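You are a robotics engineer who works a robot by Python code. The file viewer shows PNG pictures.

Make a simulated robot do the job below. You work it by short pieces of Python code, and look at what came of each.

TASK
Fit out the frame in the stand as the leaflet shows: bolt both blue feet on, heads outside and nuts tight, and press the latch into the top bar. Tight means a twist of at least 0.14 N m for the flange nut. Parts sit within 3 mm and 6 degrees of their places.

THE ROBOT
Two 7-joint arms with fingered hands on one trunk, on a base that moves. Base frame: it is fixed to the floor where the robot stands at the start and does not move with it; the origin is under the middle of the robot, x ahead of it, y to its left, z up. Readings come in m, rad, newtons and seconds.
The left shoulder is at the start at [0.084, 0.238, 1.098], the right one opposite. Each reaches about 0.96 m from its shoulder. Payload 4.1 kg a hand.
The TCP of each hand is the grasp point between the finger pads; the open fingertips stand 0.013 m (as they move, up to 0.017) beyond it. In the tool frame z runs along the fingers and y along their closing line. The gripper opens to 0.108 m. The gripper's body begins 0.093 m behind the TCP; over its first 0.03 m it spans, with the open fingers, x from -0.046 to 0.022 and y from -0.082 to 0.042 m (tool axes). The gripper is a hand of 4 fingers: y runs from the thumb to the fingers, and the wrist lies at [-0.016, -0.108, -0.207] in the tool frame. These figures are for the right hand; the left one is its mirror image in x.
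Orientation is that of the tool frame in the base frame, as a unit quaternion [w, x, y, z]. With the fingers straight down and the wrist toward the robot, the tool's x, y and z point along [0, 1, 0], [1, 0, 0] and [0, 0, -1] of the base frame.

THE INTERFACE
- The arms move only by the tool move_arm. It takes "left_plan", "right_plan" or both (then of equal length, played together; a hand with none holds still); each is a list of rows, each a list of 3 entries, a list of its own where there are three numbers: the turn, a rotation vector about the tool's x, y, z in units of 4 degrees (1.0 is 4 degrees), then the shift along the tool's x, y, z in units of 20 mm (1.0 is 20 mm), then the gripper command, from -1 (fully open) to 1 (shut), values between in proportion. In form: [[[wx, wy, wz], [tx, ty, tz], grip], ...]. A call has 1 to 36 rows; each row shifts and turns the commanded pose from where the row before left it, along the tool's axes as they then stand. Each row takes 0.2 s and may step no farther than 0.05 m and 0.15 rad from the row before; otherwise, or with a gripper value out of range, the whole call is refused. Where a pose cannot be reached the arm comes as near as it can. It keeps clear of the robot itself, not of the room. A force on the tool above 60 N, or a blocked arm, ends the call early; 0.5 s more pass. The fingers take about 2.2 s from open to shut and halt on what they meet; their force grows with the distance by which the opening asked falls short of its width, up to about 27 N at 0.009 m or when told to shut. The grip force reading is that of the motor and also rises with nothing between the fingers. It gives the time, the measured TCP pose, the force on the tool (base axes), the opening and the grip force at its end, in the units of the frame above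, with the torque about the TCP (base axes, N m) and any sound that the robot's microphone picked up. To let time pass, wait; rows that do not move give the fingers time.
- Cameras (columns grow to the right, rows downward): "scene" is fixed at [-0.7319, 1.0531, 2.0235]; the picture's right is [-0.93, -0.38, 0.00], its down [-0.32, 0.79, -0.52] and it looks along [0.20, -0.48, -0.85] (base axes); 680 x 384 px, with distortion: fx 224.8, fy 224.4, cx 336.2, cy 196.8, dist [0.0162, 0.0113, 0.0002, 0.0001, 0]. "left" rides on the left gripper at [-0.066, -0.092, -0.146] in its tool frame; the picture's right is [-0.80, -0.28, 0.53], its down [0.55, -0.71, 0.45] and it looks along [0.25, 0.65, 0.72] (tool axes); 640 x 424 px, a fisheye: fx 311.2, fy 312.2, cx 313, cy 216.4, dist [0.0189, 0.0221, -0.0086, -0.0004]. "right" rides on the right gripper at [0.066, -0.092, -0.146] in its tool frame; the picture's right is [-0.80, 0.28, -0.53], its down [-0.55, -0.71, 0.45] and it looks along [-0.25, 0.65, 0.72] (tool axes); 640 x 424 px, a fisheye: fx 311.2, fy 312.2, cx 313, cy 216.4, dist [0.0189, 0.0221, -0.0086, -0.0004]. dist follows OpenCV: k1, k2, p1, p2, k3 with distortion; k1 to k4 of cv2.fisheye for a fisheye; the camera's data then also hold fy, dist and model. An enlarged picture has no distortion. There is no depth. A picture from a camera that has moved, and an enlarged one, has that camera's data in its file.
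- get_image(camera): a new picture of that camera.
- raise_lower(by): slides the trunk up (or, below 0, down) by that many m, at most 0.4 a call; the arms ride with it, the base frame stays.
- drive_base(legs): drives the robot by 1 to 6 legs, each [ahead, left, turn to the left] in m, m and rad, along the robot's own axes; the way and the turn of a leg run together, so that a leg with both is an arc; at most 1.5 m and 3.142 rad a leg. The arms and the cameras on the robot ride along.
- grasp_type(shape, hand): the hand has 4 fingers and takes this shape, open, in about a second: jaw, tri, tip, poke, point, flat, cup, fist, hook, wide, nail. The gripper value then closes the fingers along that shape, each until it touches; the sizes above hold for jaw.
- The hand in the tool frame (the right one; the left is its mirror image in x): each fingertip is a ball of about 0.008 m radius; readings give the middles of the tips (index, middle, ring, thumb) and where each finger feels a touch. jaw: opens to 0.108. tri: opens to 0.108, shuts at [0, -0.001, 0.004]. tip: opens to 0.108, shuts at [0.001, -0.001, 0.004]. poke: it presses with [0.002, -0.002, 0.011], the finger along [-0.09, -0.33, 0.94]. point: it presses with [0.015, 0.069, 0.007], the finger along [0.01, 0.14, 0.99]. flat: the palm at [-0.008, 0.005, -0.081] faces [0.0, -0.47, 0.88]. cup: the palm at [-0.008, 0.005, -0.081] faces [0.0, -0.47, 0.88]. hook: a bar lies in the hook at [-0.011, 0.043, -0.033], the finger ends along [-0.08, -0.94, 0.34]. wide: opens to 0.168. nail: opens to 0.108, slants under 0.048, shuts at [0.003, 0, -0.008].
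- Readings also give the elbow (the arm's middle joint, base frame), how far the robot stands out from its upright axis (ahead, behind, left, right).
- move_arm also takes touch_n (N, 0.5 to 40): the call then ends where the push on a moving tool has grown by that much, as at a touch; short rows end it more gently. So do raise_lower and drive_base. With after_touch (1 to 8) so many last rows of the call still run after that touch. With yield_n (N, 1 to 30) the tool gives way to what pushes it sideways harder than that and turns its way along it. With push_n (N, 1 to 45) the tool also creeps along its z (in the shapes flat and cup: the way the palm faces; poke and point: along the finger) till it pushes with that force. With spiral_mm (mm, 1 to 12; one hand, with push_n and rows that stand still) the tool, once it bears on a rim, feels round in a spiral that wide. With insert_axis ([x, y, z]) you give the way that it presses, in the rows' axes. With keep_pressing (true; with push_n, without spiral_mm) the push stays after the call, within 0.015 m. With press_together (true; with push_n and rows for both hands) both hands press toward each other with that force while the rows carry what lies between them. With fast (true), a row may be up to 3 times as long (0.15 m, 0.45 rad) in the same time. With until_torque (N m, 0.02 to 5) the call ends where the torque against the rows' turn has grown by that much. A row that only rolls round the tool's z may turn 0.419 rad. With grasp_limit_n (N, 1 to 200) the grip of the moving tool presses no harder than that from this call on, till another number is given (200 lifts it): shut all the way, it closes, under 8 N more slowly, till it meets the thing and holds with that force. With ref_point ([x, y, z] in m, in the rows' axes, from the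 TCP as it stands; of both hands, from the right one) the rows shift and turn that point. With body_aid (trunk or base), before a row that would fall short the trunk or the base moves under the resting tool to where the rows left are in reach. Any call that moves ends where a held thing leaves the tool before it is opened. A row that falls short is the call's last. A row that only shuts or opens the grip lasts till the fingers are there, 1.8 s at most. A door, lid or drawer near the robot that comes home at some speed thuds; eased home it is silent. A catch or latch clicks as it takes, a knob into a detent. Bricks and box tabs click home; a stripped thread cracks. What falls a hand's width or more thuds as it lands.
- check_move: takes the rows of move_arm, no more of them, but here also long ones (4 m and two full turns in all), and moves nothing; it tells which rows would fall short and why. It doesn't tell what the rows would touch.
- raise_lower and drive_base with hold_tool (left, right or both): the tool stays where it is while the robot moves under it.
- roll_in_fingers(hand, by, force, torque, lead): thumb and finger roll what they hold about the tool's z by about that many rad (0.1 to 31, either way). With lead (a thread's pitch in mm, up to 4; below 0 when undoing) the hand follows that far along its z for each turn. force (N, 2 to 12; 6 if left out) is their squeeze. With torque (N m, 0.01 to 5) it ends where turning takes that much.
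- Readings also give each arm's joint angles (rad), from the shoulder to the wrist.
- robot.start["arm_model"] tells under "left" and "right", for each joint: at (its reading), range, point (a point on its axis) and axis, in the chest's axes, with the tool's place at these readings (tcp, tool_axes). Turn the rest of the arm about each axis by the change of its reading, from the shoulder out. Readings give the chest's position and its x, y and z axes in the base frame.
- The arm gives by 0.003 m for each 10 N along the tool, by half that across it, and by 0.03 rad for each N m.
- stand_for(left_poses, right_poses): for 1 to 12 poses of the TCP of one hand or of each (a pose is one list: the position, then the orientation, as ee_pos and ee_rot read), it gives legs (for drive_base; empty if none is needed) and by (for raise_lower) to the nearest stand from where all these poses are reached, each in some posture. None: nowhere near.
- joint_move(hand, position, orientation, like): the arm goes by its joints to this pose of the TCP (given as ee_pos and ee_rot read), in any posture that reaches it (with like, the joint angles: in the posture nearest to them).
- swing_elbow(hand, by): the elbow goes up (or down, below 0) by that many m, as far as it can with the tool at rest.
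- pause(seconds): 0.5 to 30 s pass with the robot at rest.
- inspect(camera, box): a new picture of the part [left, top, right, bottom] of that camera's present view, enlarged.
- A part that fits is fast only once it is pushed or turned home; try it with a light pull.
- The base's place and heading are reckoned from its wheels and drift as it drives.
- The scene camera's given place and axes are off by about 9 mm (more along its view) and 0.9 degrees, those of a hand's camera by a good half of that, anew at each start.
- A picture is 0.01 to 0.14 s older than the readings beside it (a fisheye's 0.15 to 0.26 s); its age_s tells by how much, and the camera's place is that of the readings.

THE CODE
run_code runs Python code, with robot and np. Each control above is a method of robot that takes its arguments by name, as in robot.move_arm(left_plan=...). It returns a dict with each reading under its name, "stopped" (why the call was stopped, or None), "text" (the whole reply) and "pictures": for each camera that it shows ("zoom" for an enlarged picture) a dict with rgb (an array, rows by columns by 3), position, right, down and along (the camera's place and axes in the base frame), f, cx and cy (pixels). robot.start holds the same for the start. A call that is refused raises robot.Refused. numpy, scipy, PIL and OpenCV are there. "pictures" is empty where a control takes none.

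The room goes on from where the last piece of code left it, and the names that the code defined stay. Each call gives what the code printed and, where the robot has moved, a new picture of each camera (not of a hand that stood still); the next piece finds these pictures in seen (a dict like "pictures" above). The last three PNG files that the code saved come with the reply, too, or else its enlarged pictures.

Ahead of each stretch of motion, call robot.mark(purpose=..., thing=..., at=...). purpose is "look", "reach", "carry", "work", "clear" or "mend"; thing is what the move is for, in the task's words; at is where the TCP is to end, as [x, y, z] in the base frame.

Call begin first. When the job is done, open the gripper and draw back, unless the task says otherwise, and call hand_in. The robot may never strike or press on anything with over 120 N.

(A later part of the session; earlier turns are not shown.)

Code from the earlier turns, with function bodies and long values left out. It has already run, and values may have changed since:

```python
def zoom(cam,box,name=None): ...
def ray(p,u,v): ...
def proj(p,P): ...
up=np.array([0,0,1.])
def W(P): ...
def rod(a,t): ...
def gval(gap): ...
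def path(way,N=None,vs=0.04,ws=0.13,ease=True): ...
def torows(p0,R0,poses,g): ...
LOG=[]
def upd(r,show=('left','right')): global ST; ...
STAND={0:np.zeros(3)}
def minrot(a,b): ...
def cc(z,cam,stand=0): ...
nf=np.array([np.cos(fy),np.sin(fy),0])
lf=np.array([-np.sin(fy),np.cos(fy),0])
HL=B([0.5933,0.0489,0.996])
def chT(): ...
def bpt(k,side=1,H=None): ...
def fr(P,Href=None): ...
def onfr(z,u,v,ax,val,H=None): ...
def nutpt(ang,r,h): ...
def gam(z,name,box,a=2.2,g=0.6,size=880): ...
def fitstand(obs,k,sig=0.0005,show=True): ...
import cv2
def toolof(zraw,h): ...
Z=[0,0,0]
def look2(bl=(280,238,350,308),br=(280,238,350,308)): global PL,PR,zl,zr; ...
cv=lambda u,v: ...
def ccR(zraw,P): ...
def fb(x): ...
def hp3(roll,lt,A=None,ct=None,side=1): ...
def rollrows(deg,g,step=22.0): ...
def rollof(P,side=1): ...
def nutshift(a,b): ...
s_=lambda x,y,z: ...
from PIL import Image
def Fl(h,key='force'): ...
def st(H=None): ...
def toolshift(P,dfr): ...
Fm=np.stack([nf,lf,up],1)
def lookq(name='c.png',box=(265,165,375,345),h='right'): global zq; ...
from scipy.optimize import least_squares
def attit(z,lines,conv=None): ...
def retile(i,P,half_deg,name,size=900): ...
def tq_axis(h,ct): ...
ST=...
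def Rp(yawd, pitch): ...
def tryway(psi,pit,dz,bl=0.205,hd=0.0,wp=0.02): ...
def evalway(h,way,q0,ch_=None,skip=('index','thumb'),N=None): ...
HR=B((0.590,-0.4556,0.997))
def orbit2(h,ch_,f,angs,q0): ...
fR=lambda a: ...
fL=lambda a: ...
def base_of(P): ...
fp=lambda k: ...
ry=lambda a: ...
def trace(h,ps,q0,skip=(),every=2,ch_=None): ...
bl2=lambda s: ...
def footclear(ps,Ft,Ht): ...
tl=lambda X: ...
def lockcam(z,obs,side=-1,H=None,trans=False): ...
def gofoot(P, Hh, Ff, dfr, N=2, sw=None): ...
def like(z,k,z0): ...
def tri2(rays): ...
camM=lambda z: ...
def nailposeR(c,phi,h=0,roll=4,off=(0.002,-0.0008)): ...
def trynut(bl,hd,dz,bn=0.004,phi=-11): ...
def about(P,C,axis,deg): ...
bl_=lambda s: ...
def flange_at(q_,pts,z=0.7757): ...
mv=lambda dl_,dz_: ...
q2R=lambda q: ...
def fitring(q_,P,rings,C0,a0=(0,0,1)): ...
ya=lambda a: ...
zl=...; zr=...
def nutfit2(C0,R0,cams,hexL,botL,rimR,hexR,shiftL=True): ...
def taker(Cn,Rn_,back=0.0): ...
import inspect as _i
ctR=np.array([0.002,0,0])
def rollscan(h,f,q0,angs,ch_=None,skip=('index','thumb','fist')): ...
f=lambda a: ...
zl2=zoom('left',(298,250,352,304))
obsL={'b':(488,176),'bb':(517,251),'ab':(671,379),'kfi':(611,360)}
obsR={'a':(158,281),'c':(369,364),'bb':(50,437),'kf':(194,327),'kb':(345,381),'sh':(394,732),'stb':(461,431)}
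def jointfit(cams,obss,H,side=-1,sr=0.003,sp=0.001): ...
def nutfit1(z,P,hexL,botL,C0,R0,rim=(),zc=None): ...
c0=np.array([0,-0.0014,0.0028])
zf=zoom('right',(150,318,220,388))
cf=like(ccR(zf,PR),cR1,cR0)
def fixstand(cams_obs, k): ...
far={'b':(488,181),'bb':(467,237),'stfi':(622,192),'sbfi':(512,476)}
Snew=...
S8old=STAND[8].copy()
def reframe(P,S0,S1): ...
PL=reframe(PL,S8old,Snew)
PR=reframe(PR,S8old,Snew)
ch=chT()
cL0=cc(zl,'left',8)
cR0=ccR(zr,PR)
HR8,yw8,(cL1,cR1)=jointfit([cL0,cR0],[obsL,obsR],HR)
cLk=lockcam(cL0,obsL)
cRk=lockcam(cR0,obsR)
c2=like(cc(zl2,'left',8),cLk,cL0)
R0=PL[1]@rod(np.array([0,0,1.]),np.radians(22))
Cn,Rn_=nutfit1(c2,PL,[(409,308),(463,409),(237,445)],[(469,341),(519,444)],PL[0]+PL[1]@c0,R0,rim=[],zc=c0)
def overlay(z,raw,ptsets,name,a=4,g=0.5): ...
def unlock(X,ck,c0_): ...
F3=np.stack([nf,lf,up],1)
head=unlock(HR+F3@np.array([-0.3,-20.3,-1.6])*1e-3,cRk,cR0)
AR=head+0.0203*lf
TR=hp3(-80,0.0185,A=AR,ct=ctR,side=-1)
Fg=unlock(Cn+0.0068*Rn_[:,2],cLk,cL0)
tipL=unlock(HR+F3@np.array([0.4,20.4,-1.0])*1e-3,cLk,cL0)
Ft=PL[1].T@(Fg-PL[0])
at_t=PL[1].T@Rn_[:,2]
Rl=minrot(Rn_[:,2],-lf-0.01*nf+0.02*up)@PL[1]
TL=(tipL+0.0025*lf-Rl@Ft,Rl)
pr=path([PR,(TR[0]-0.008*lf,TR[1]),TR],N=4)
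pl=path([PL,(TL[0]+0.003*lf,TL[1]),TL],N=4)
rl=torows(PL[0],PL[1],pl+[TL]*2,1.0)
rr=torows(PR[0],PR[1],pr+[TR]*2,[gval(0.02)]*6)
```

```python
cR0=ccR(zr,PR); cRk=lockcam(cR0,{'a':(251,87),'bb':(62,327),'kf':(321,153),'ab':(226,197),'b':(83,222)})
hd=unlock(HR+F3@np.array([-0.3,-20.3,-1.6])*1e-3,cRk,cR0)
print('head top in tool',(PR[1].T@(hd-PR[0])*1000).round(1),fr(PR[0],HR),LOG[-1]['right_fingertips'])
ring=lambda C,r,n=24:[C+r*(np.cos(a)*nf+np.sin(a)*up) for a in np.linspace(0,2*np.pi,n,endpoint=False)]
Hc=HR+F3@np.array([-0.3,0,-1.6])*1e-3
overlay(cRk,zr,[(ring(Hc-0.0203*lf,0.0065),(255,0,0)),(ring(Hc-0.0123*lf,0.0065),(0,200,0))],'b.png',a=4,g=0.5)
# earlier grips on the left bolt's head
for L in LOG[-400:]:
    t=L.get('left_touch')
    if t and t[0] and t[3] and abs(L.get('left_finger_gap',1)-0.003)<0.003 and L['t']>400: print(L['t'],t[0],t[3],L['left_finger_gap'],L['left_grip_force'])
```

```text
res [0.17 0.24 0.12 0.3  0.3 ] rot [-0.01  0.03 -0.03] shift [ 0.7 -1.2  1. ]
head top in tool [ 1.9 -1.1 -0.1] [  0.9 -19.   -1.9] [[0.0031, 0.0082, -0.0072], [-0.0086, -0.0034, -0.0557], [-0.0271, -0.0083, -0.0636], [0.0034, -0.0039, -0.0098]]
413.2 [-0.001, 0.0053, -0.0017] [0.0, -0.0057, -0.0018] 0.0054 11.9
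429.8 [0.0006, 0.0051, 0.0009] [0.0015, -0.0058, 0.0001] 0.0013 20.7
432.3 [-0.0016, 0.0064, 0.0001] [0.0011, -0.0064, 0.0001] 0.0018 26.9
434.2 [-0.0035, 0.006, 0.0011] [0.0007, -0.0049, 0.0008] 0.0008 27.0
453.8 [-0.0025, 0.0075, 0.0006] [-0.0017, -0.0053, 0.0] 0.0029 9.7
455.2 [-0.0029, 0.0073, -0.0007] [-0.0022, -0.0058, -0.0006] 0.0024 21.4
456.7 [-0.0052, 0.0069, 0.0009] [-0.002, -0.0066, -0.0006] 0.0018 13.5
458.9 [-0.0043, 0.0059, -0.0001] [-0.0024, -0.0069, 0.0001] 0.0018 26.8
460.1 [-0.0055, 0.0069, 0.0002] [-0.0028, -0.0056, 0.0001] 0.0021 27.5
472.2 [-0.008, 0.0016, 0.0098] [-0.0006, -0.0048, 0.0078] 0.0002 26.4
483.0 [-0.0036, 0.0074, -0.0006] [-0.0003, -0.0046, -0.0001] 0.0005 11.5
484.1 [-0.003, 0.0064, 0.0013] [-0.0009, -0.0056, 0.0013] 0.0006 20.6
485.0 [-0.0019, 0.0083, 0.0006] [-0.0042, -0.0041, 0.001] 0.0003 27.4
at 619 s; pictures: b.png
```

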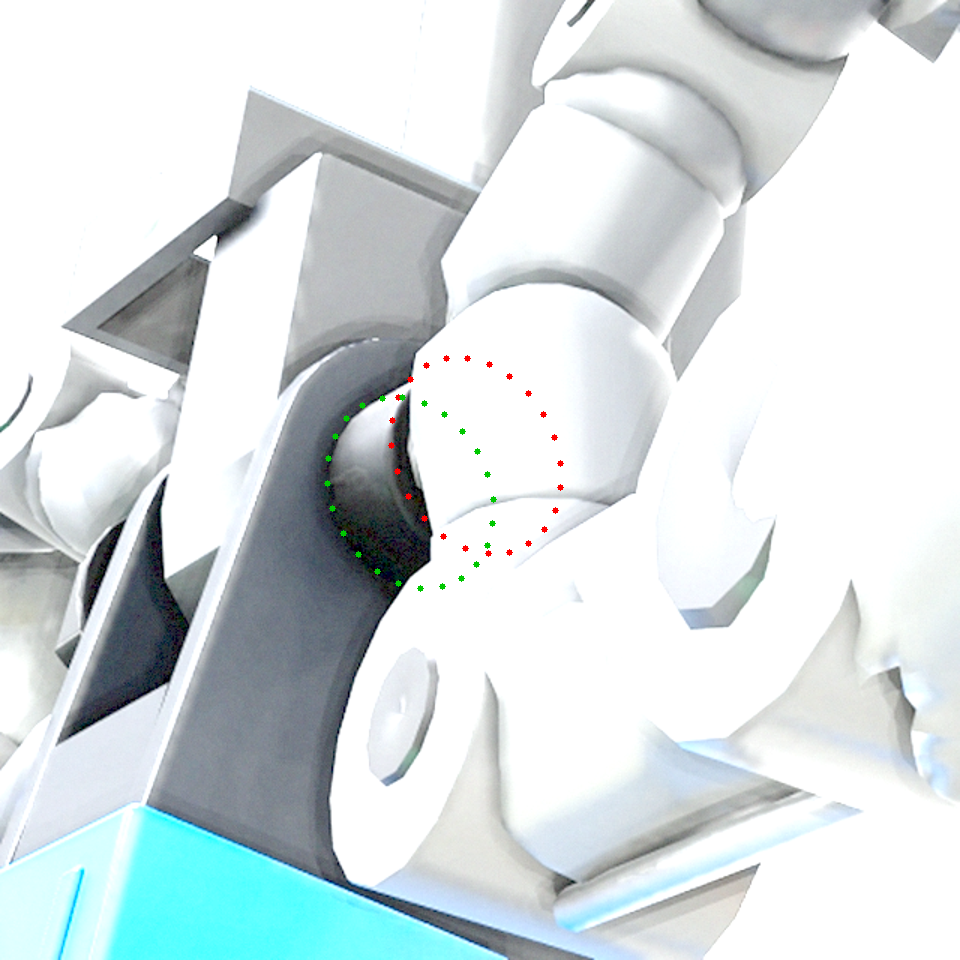

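```python
robot.mark(purpose='mend',thing='bolt',at=base_of(PR[0]+0.002*lf))
r=upd(robot.move_arm(right_plan=[[Z,Z,gval(0.016)],[Z,s_(0,-0.8,2.2),gval(0.016)],[Z,Z,gval(0.016)],[Z,Z,1.0],[Z,Z,1.0]],grasp_limit_n=8),show=()); st(HR)
look2((285,240,365,320),(270,225,370,325))
gam(zl,'a.png',[0,0,640,640],a=4,g=0.5,size=960)
```

```text
t 623.6 stopped: None
  > left_touch: [[-0.0023, 0.006, 0.0052], -, -, [0.0003, -0.0067, 0.0045]]
  > right_touch: [[0.0038, 0.0086, -0.0007], -, -, [0.0002, -0.0043, -0.0005]]
  > right joints allow a turn about the tool's z of: [4.189, -5.236]
left [ 0.7 33.2  0.2] gap 0.0117 gf 2.9 F [-0.09  0.44  0.6 ] T [0.03 0.03 0.01] touch [[-0.0023, 0.006, 0.0052], None, None, [0.0003, -0.0067, 0.0045]]
right [  2.3 -17.4  -4.7] gap 0.0046 gf 3.8 F [ 0.62 -2.25  0.  ] T [ 0.04  0.01 -0.02] touch [[0.0038, 0.0086, -0.0007], None, None, [0.0002, -0.0043, -0.0005]]
at 624 s; pictures: scene, right, b.png, a.png
```

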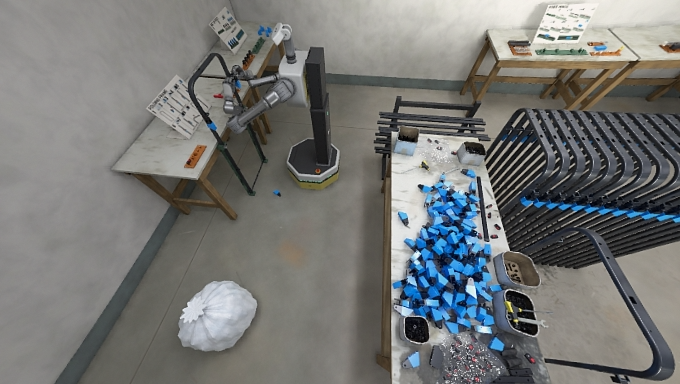

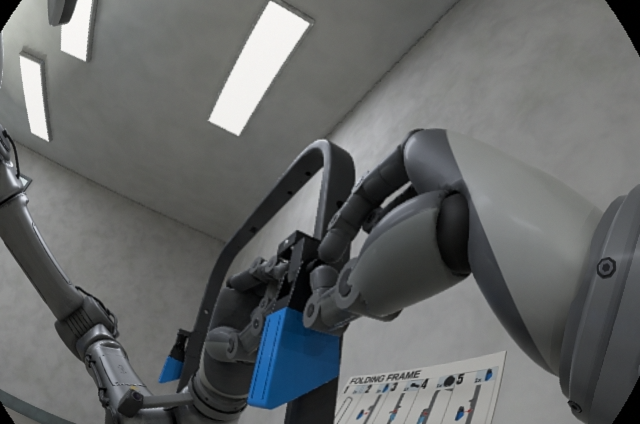

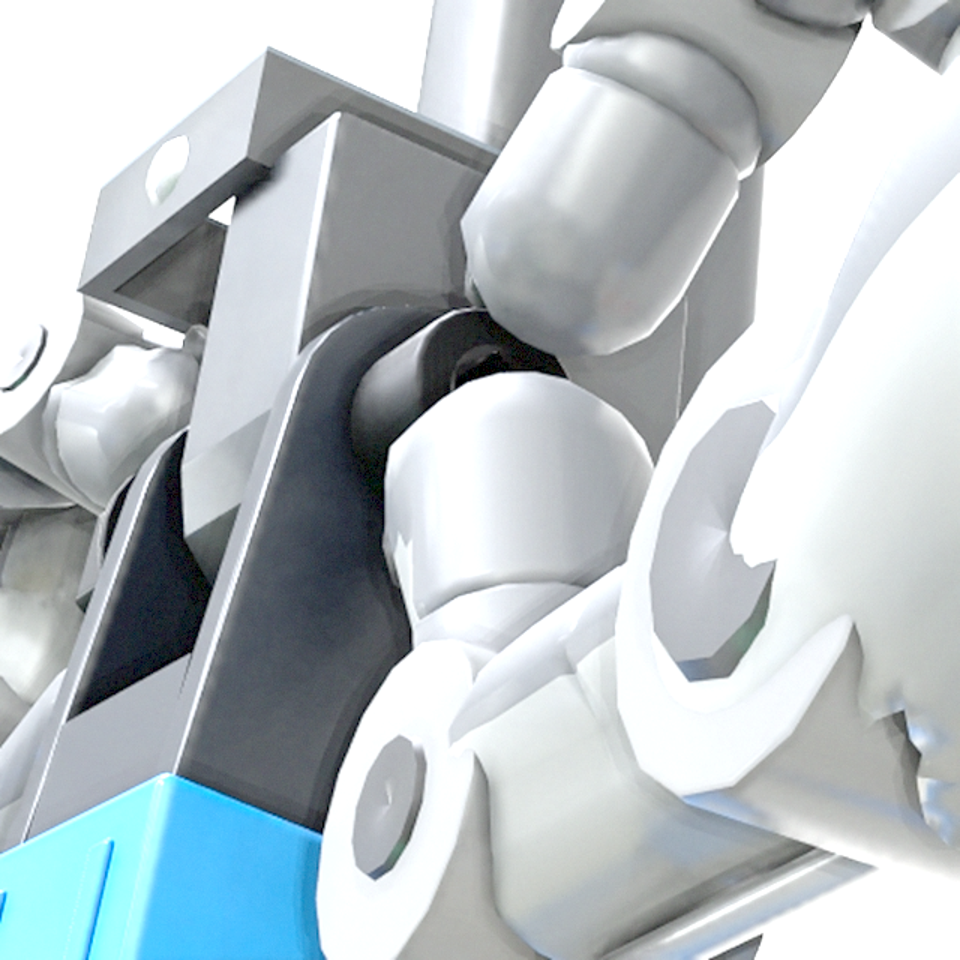

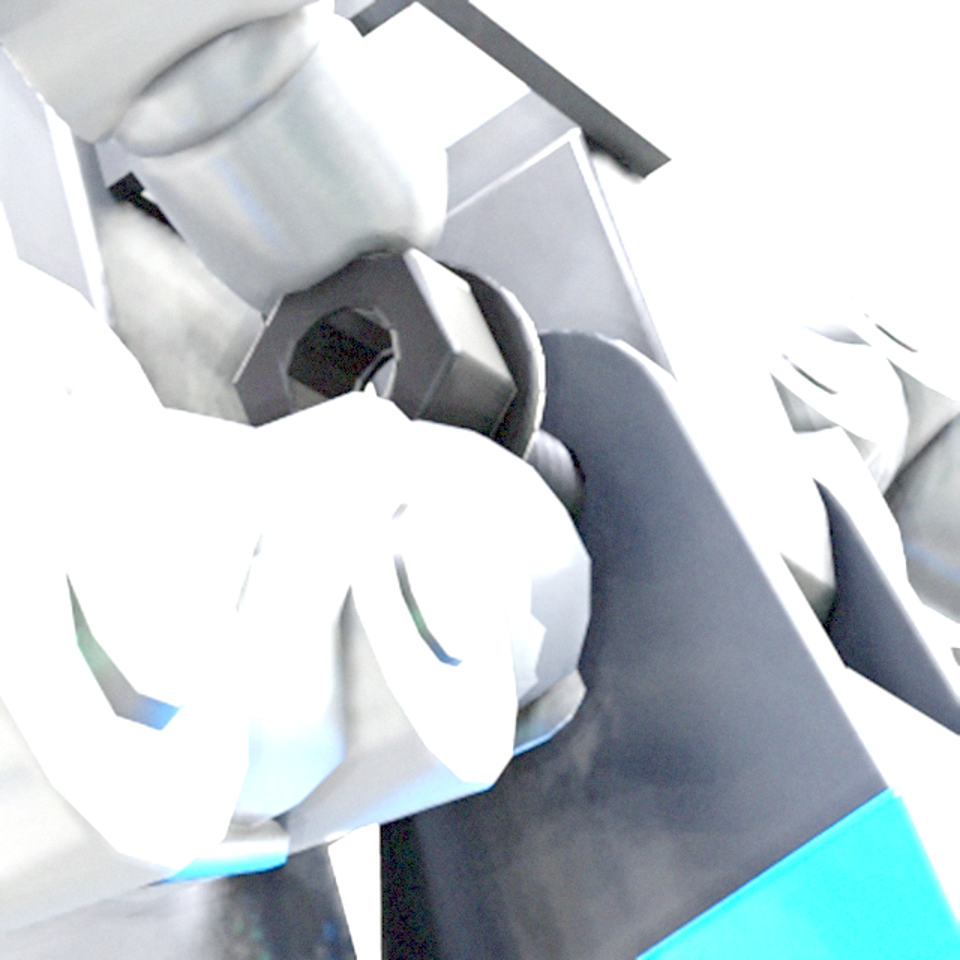

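```python
zw=zoom('left',(265,205,385,325)); gam(zw,'b.png',[0,0,640,640],a=2.5,g=0.55,size=960)
cw0=cc(zw,'left',8)
for k in ('b','bb','ab','kfi'): print(k,((proj(cw0,[bpt(k,-1,HR)])+0.5)*1.5-0.5).round())
```

```text
b [[431. 154.]]
bb [[458. 228.]]
ab [[625. 359.]]
kfi [[562. 337.]]
at 627 s; pictures: b.png
```

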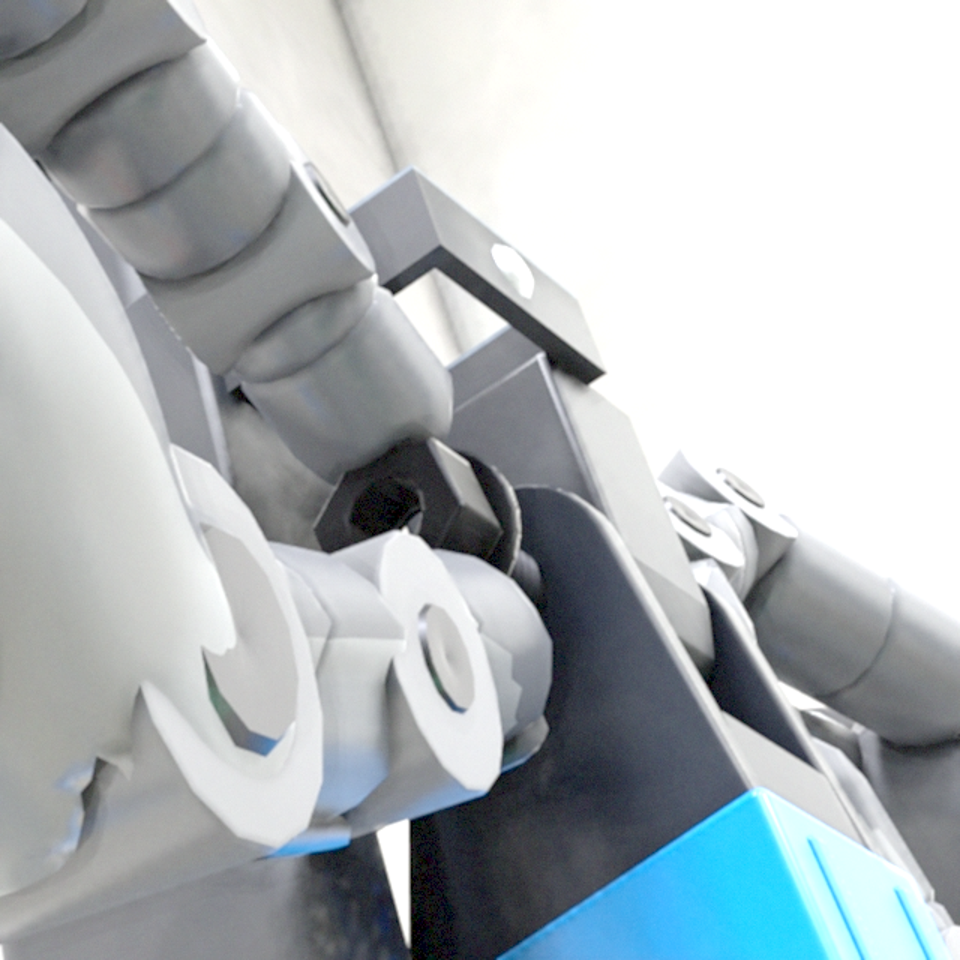

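```python
zl=zoom('left',(285,240,365,320)); PL=toolof(zl,'left')[0]
cwk=lockcam(cw0,{'b':(412,167),'bb':(441,245),'ab':(606,371),'kfi':(543,352)})
c2=like(cc(zl,'left',8),cwk,cw0)
Pk=(cwk['position']+np.stack([cwk[a] for a in ('right','down','along')],1)@np.stack([cw0[a] for a in ('right','down','along')],1).T@(PL[0]-cw0['position']),PL[1])
c0=np.array([-0.0008,-0.0006,0.0022]); R0=PL[1]@rod(np.array([0,0,1.]),np.radians(24))
Cn,Rn_=nutfit1(c2,Pk,[(408,250),(454,353),(234,383),(281,298)],[(469,285),(514,391)],Pk[0]+PL[1]@c0,R0,zc=c0)
print('flange',fr(Cn+0.0068*Rn_[:,2],HR),'axis',W(Rn_[:,2]).round(3))
Hc=HR+F3@np.array([0,0,-1.2])*1e-3
overlay(c2,zl,[([Cn+Rn_@nutpt(a,0.00742,h) for a in range(0,360,60) for h in (0,0.0053)],(255,0,0)),([Cn+Rn_@nutpt(a,0.0085,h) for a in range(0,360,15) for h in (0.0068,)],(0,200,0)),(ring(Hc+0.0128*lf,0.004),(0,100,255)),(ring(Hc+0.0204*lf,0.0029),(255,0,255))],'a.png')
```

```text
res [0.14 0.25 0.17 0.16] rot [ 0.06 -0.08 -0.14] shift [-1.5  0.1  0.3]
res 10.7 tool hex end [-0.8 -0.8  1.5] axis [-0.056 -0.069  0.996] az 25.7
flange [ 0.1 24.4 -0.7] axis [-0.023 -1.     0.005]
at 631 s; pictures: a.png
```

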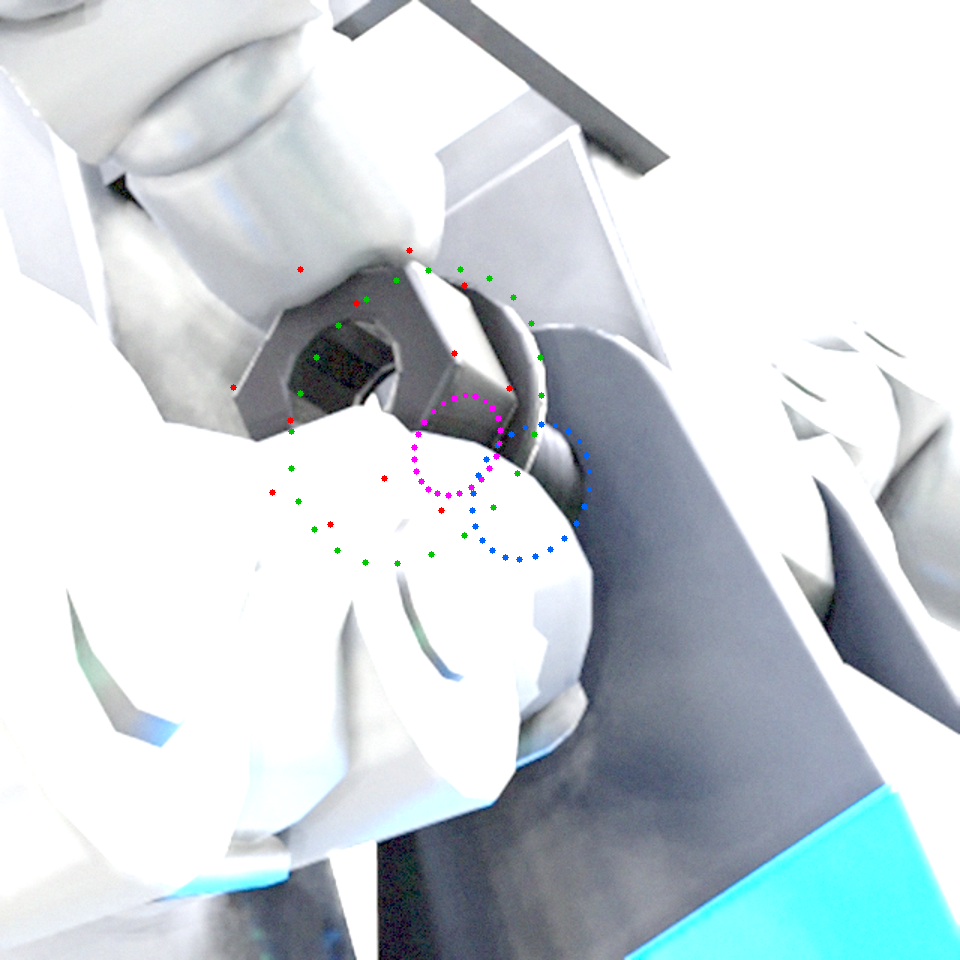

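```python
d=toolshift(PL,(0.1,-7.5,-0.2))
robot.mark(purpose='work',thing='flange nut',at=base_of(PL[0]-0.006*lf))
r=upd(robot.move_arm(left_plan=[[Z,s_(*(d/6)),1.0]]*6,touch_n=2.0,grasp_limit_n=4),show=()); st(HR)
look2((285,240,365,320),(270,225,370,325)); gam(zl,'a.png',[0,0,640,640],a=4,g=0.5,size=960)
```

```text
t 632.2 stopped: stopped in row 5 (left hand): the force on the tool changed by as much as was asked; the commanded pose now lies on the row's line, as far along as the tool got
  > left_touch: [[-0.0004, 0.005, 0.0042], -, -, [0.0, -0.0083, 0.0047]]
  > right_touch: [[0.0013, 0.0074, 0.0003], -, -, [-0.0003, -0.0044, -0.0004]]
  > left joints allow a turn about the tool's z of: [6.283, -4.363]
  > stopped in row 5 (left hand): the force on the tool changed by as much as was asked; the commanded pose now lies on the row's line, as far along as the tool got
left [ 2.  29.5 -0.6] gap 0.0097 gf 3.7 F [0.28 0.65 0.4 ] T [ 0.02 -0.03  0.01] touch [[-0.0004, 0.005, 0.0042], None, None, [0.0, -0.0083, 0.0047]]
right [  2.4 -17.6  -4.6] gap 0.0039 gf 7.5 F [ 0.46 -0.96  1.  ] T [ 0.01  0.04 -0.01] touch [[0.0013, 0.0074, 0.0003], None, None, [-0.0003, -0.0044, -0.0004]]
at 633 s; pictures: scene, b.png, a.png
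```

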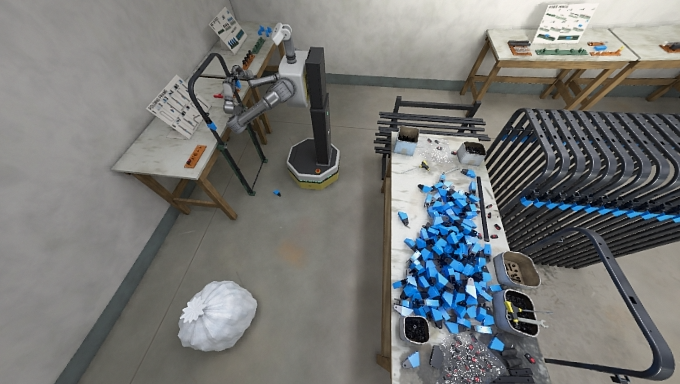

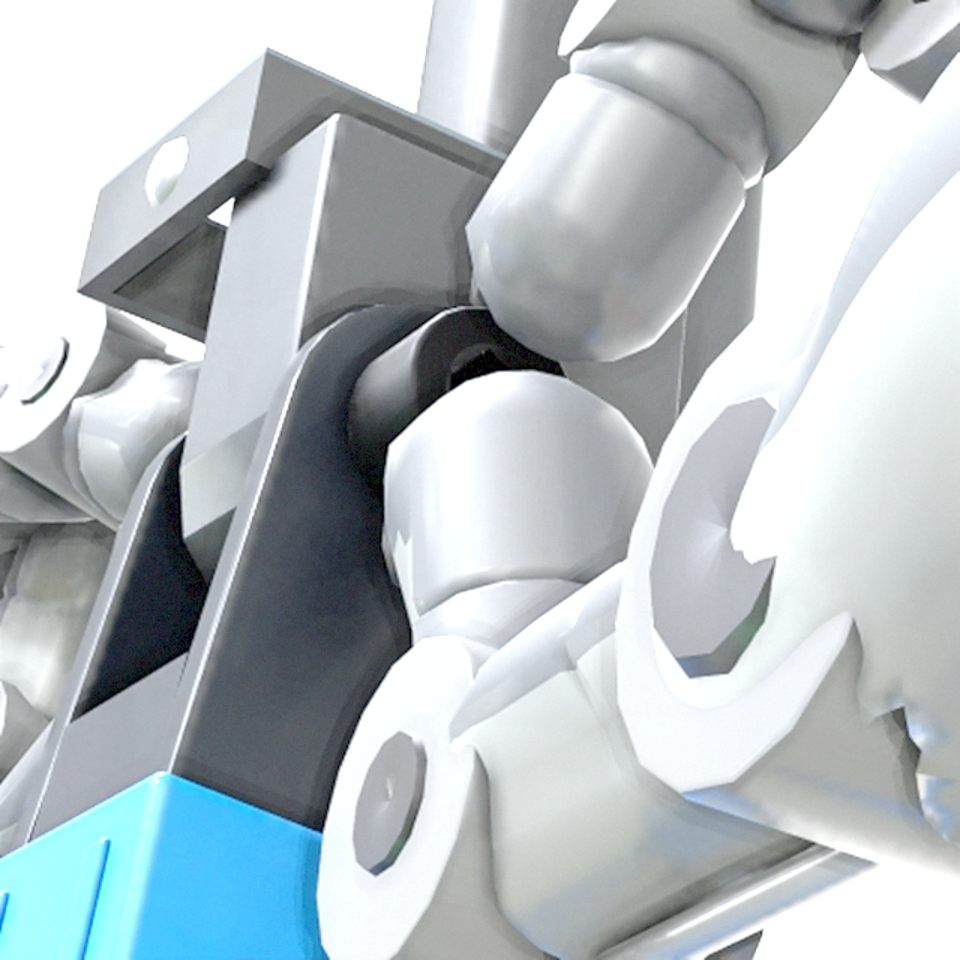

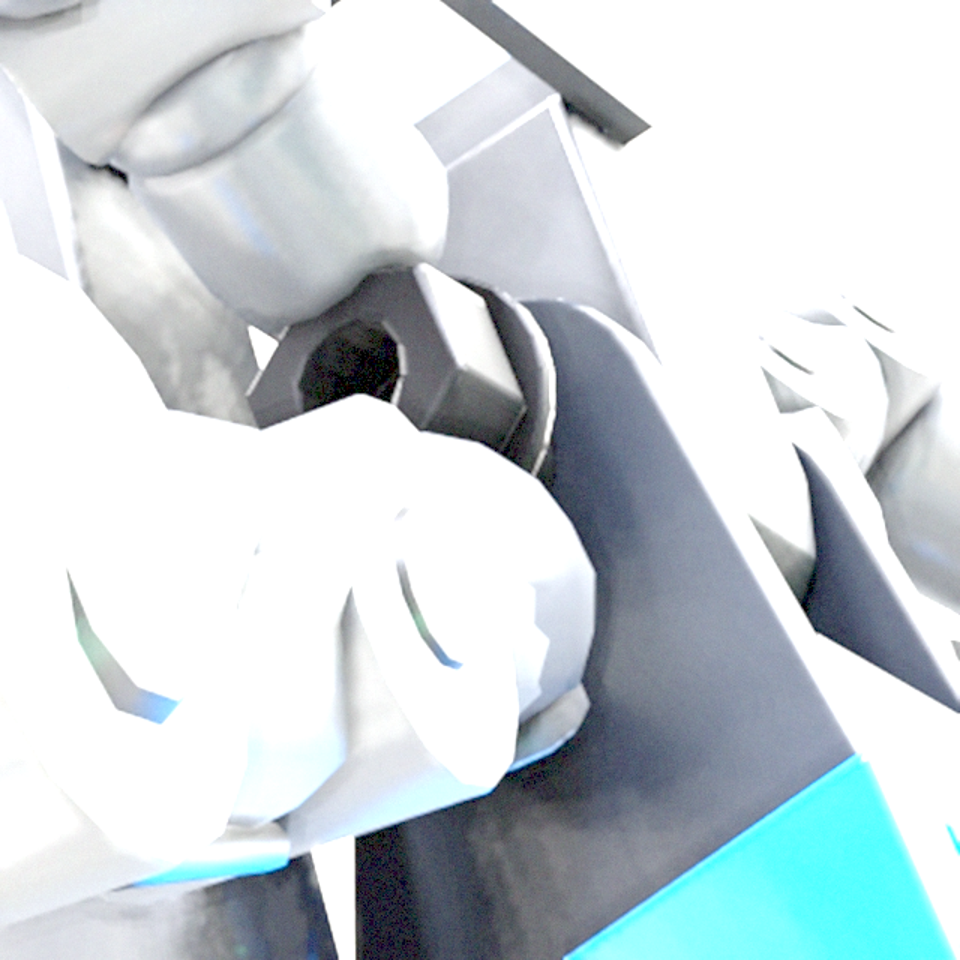

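```python
def nutvs(zraw,P,obs,hexL,botL,az=24,c0=np.array([-0.0006,-0.0008,0.002])):
    c_0=cc(zraw,'left',8); ck=lockcam(c_0,obs)
    M=lambda c:np.stack([c[a] for a in ('right','down','along')],1)
    Pk=(ck['position']+M(ck)@M(c_0).T@(P[0]-c_0['position']),P[1])
    C,R=nutfit1(ck,Pk,hexL,botL,Pk[0]+P[1]@c0,P[1]@rod(np.array([0,0,1.]),np.radians(az)),zc=c0)
    print('tool',fr(Pk[0],HR),'flange',fr(C+0.0068*R[:,2],HR),'axis',W(R[:,2]).round(3))
    overlay(ck,zraw,[([C+R@nutpt(a,0.00742,h) for a in range(0,360,60) for h in (0,0.0053)],(255,0,0)),([C+R@nutpt(a,0.0085,0.0068) for a in range(0,360,15)],(0,200,0)),(ring(Hc+0.0128*lf,0.004),(0,100,255)),(ring(Hc+0.0204*lf,0.0029),(255,0,255))],'a.png')
    return C,R,ck
Cn,Rn_,ck=nutvs(zl,PL,{'ab':(650,127),'kfi':(558,94)},[(419,263),(463,366),(250,399)],[(483,298),(526,408)])
```

```text
res [0.11 0.1 ] rot [ 0.03 -0.06 -0.1 ] shift [-1.  -0.1  0. ]
res 2.1 tool hex end [-0.9 -1.2  2.6] axis [-0.094 -0.098  0.991] az 26.9
tool [ 1.5 29.6 -0.6] flange [ 0.3 20.2 -1.7] axis [-0.063 -0.998 -0.023]
at 633 s; pictures: a.png
```

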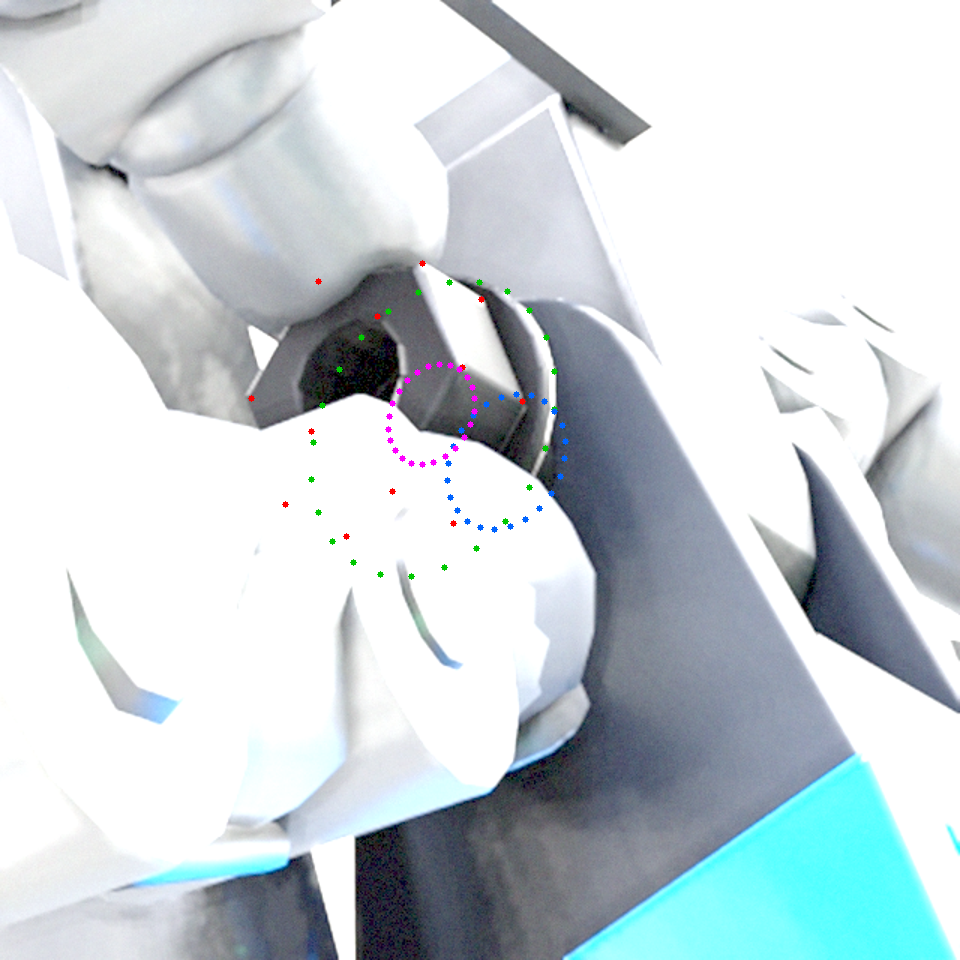

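```python
d=toolshift(PL,(-0.3,-2.7,0.1))
r=upd(robot.move_arm(left_plan=[[Z,s_(*(d/3)),1.0]]*3+[[Z,Z,1.0]]*2,touch_n=3.0),show=()); st(HR)
look2((285,240,365,320),(270,225,370,325)); gam(zl,'a.png',[0,0,640,640],a=4,g=0.5,size=960)
```

```text
t 637.3 stopped: stopped in row 4 (left hand): the force on the tool changed by as much as was asked; the commanded pose now lies on the row's line, as far along as the tool got
  > left_touch: [[-0.0009, 0.0049, 0.0041], -, -, [-0.0007, -0.0088, 0.0051]]
  > right_touch: [[-0.0001, 0.0077, -0.0011], -, -, [-0.0001, -0.0051, -0.001]]
  > left joints allow a turn about the tool's z of: [6.283, -4.363]
  > stopped in row 4 (left hand): the force on the tool changed by as much as was asked; the commanded pose now lies on the row's line, as far along as the tool got
left [ 1.4 29.5 -0.2] gap 0.0092 gf 3.9 F [ 0.08  0.29 -0.1 ] T [ 0.04 -0.02 -0.01] touch [[-0.0009, 0.0049, 0.0041], None, None, [-0.0007, -0.0088, 0.0051]]
right [  2.4 -17.8  -4.4] gap 0.0039 gf 4.8 F [ 0.29 -0.81  0.8 ] T [-0.01 -0.02  0.04] touch [[-0.0001, 0.0077, -0.0011], None, None, [-0.0001, -0.0051, -0.001]]
at 638 s; pictures: scene, b.png, a.png
```

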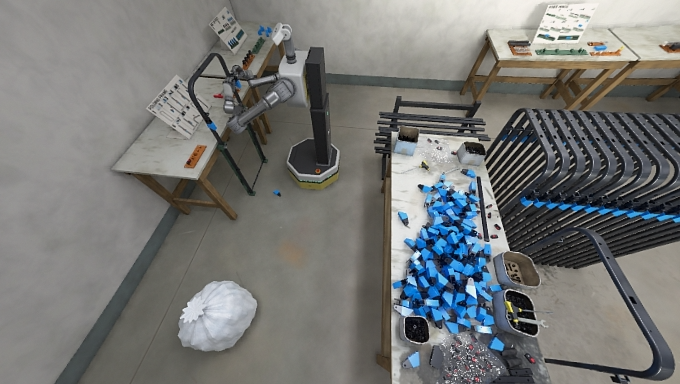

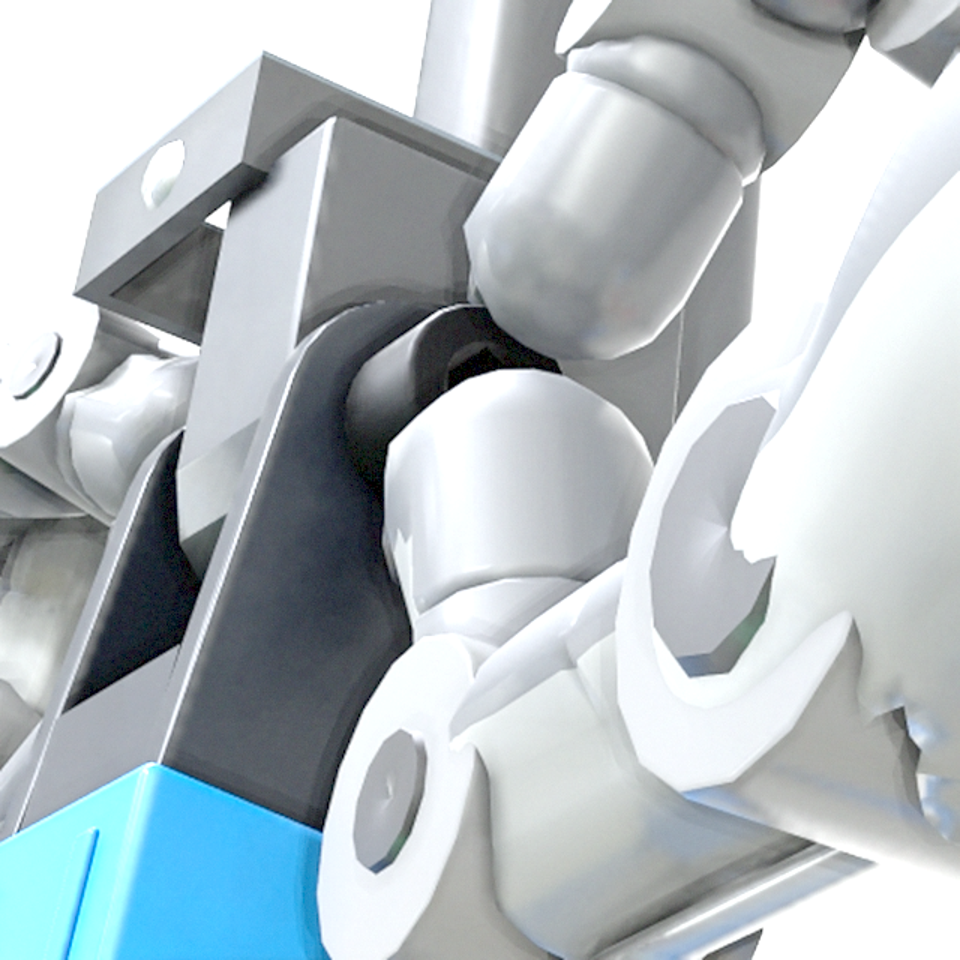

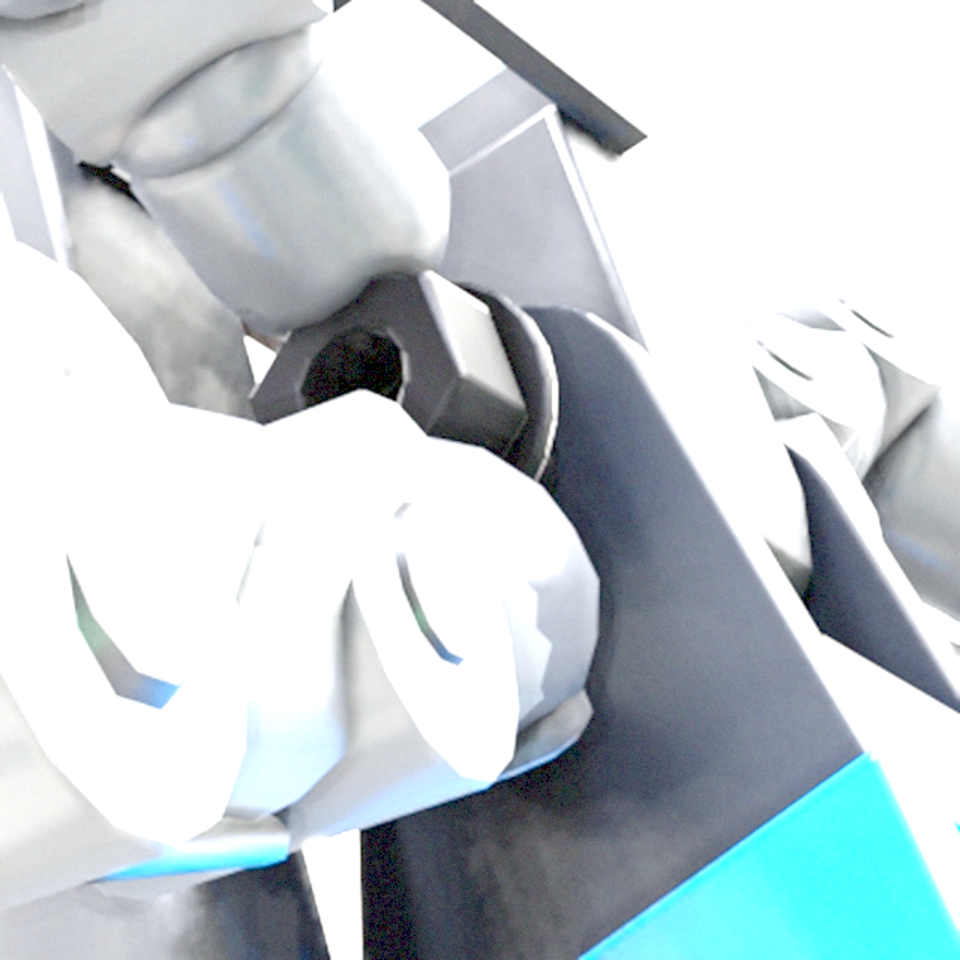

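```python
d=toolshift(PL,(0,-2.0,0))
r=upd(robot.move_arm(left_plan=[[Z,s_(*(d/2)),1.0]]*2),show=()); st(HR)
ct=np.array([0.001,0.0015,0])
robot.mark(purpose='work',thing='bolt',at=base_of(PR[0]))
r=upd(robot.move_arm(right_plan=rollrows(135,1.0,23.5),ref_point=list(ct),until_torque=0.12),show=()); st(HR)
look2((285,240,365,320),(270,225,370,325)); gam(zl,'a.png',[0,0,640,640],a=4,g=0.5,size=960); print(rollof(PR,-1),ST['right_joint angles'])
```

```text
t 642.0 stopped: None
  > left_touch: [[-0.0018, 0.0099, 0.0033], -, -, [0.0001, -0.0091, 0.0047]]
  > right_touch: [[0.0009, 0.0083, 0.0005], -, -, [0.0, -0.0044, -0.0003]]
  > left joints allow a turn about the tool's z of: [6.283, -4.363]
left [ 1.2 29.7 -0.6] gap 0.0097 gf 3.7 F [0.57 3.16 0.2 ] T [0.   0.01 0.02] touch [[-0.0018, 0.0099, 0.0033], None, None, [0.0001, -0.0091, 0.0047]]
right [  2.8 -17.6  -3.6] gap 0.0028 gf 7.6 F [ 0.44 -1.78  0.5 ] T [0. 0. 0.] touch [[0.0009, 0.0083, 0.0005], None, None, [0.0, -0.0044, -0.0003]]
t 644.3 stopped: None
  > left_touch: [[-0.0021, 0.0107, 0.0027], -, -, [0.0003, -0.0087, 0.0041]]
  > right_touch: [[0.0017, 0.0074, -0.0003], -, -, [0.0051, -0.0049, -0.0005]]
  > right joints allow a turn about the tool's z of: [1.92, 0.0]
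left [-0.4 28.6 -0.6] gap 0.009 gf 4.5 F [0.44 1.95 1.3 ] T [-0.06  0.03  0.02] touch [[-0.0021, 0.0107, 0.0027], None, None, [0.0003, -0.0087, 0.0041]]
right [ -0.8 -17.6  -2.6] gap 0.0028 gf 3.7 F [-1.03 -0.34 -0.7 ] T [0.   0.01 0.  ] touch [[0.0017, 0.0074, -0.0003], None, None, [0.0051, -0.0049, -0.0005]]
55.10834872442832 [1.091, 1.412, -1.19, 2.274, 1.627, -0.335, 2.293]
at 645 s; pictures: scene, right, b.png, a.png
```

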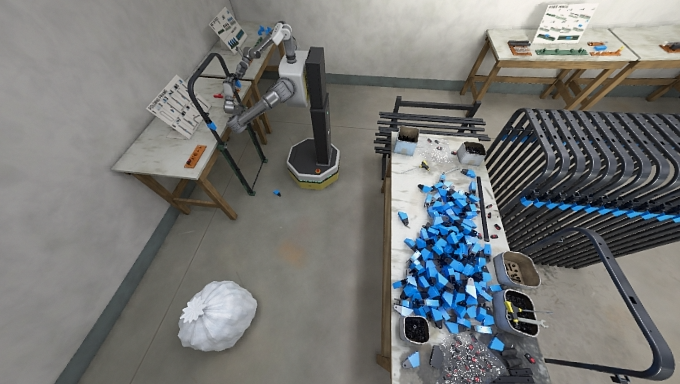

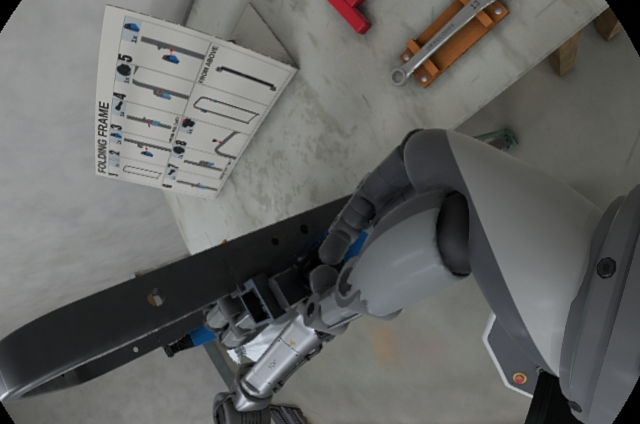

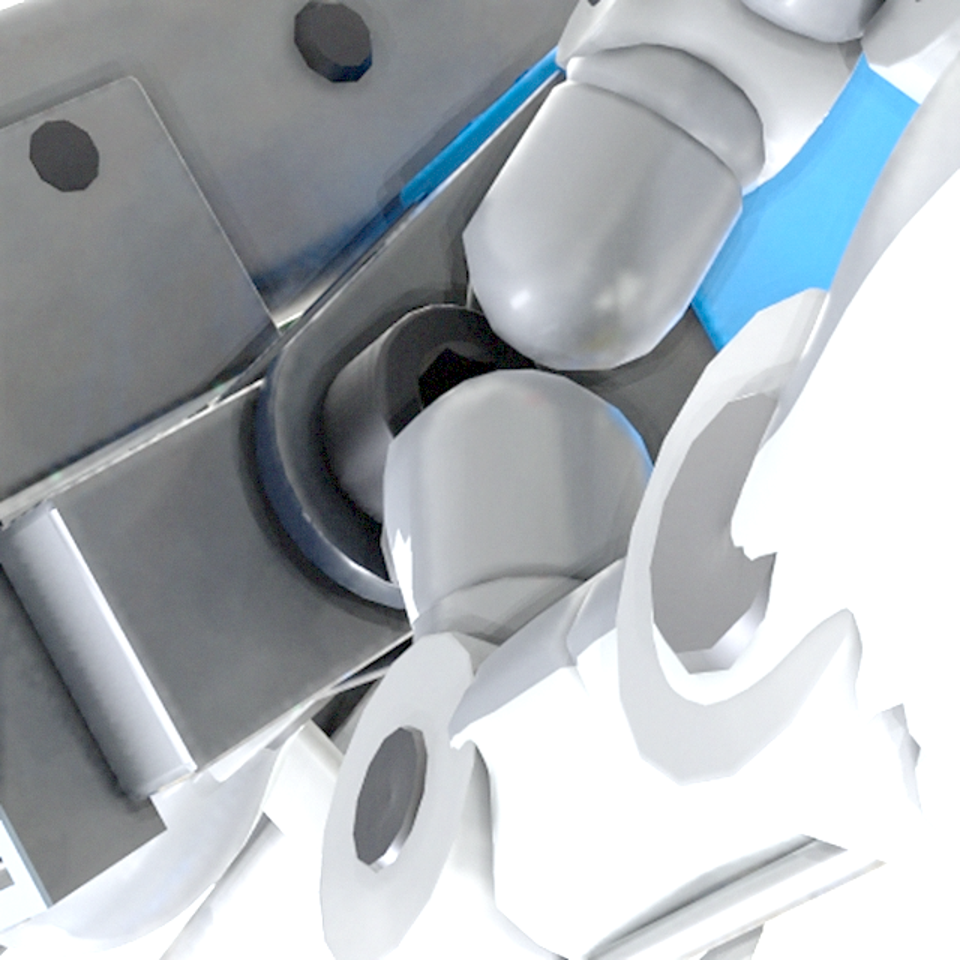

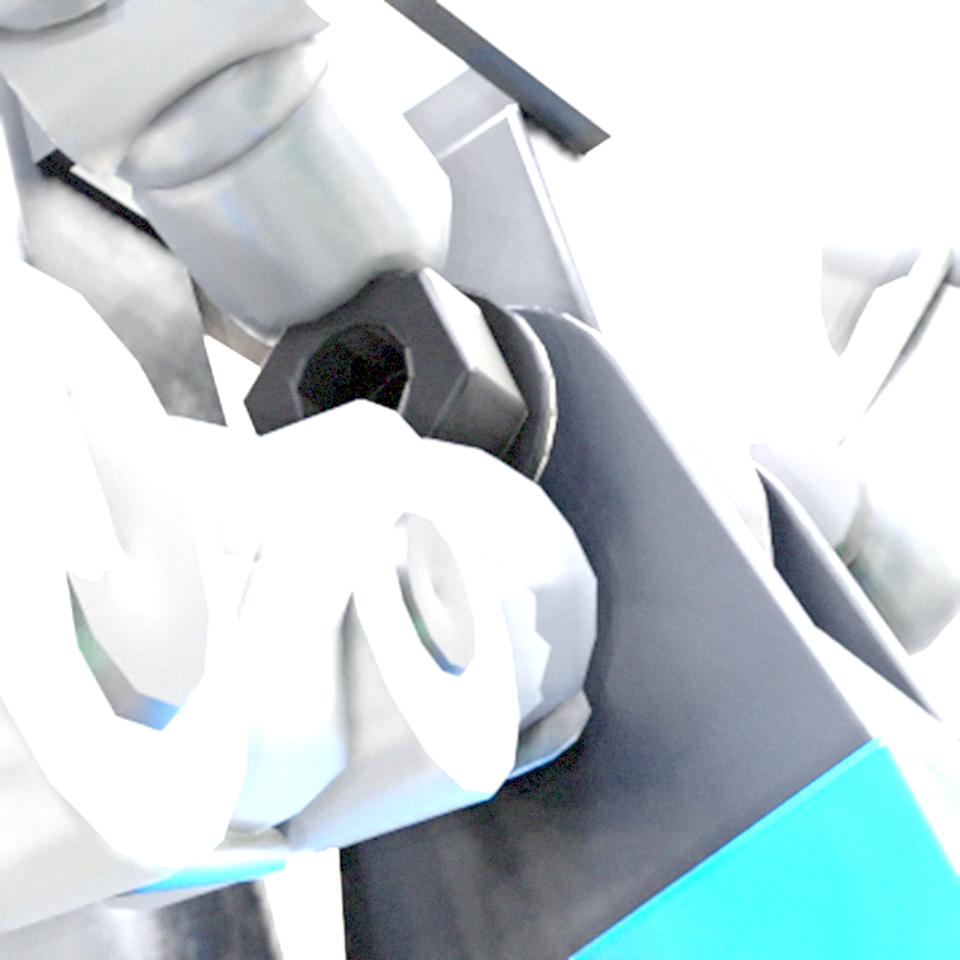

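```python
Cn,Rn_,ck=nutvs(zl,PL,{'ab':(610,136),'kfi':(515,104)},[(421,269),(470,372),(246,400)],[(480,309),(527,413)])
c=robot.check_move(right_plan=rollrows(-400,gval(0.02),23.5)); print(c['text'])
zSpA=zoom('right',(375,0,525,110)); PSpA=toolof(zSpA,'right')[0]; gam(zSpA,'b.png',[0,0,zSpA['rgb'].shape[1],zSpA['rgb'].shape[0]],a=1.3,g=0.8,size=960); print(zSpA['rgb'].shape)
zLf=zoom('right',(90,0,300,200)); Image.fromarray(zLf['rgb']).rotate(-90,expand=True).resize((960,1000),Image.LANCZOS).save('c.png')
```

```text
res [0.08 0.08] rot [ 0.05 -0.11 -0.16] shift [-2.2 -0.3  0.1]
res 1.6 tool hex end [-0.7 -1.2  2.9] axis [-0.02  -0.091  0.996] az 26.2
tool [-0.5 27.4 -0.1] flange [-1.  17.7 -1.1] axis [ 0.014 -1.    -0.016]
every row is in reach
right fingertips at the last pose, as now bent (base frame): [[0.686, -0.297, 0.995], [0.685, -0.356, 0.987], [0.681, -0.364, 0.97], [0.667, -0.303, 1.0]]
(640, 640, 3)
at 649 s; pictures: scene, a.png, b.png, c.png
```

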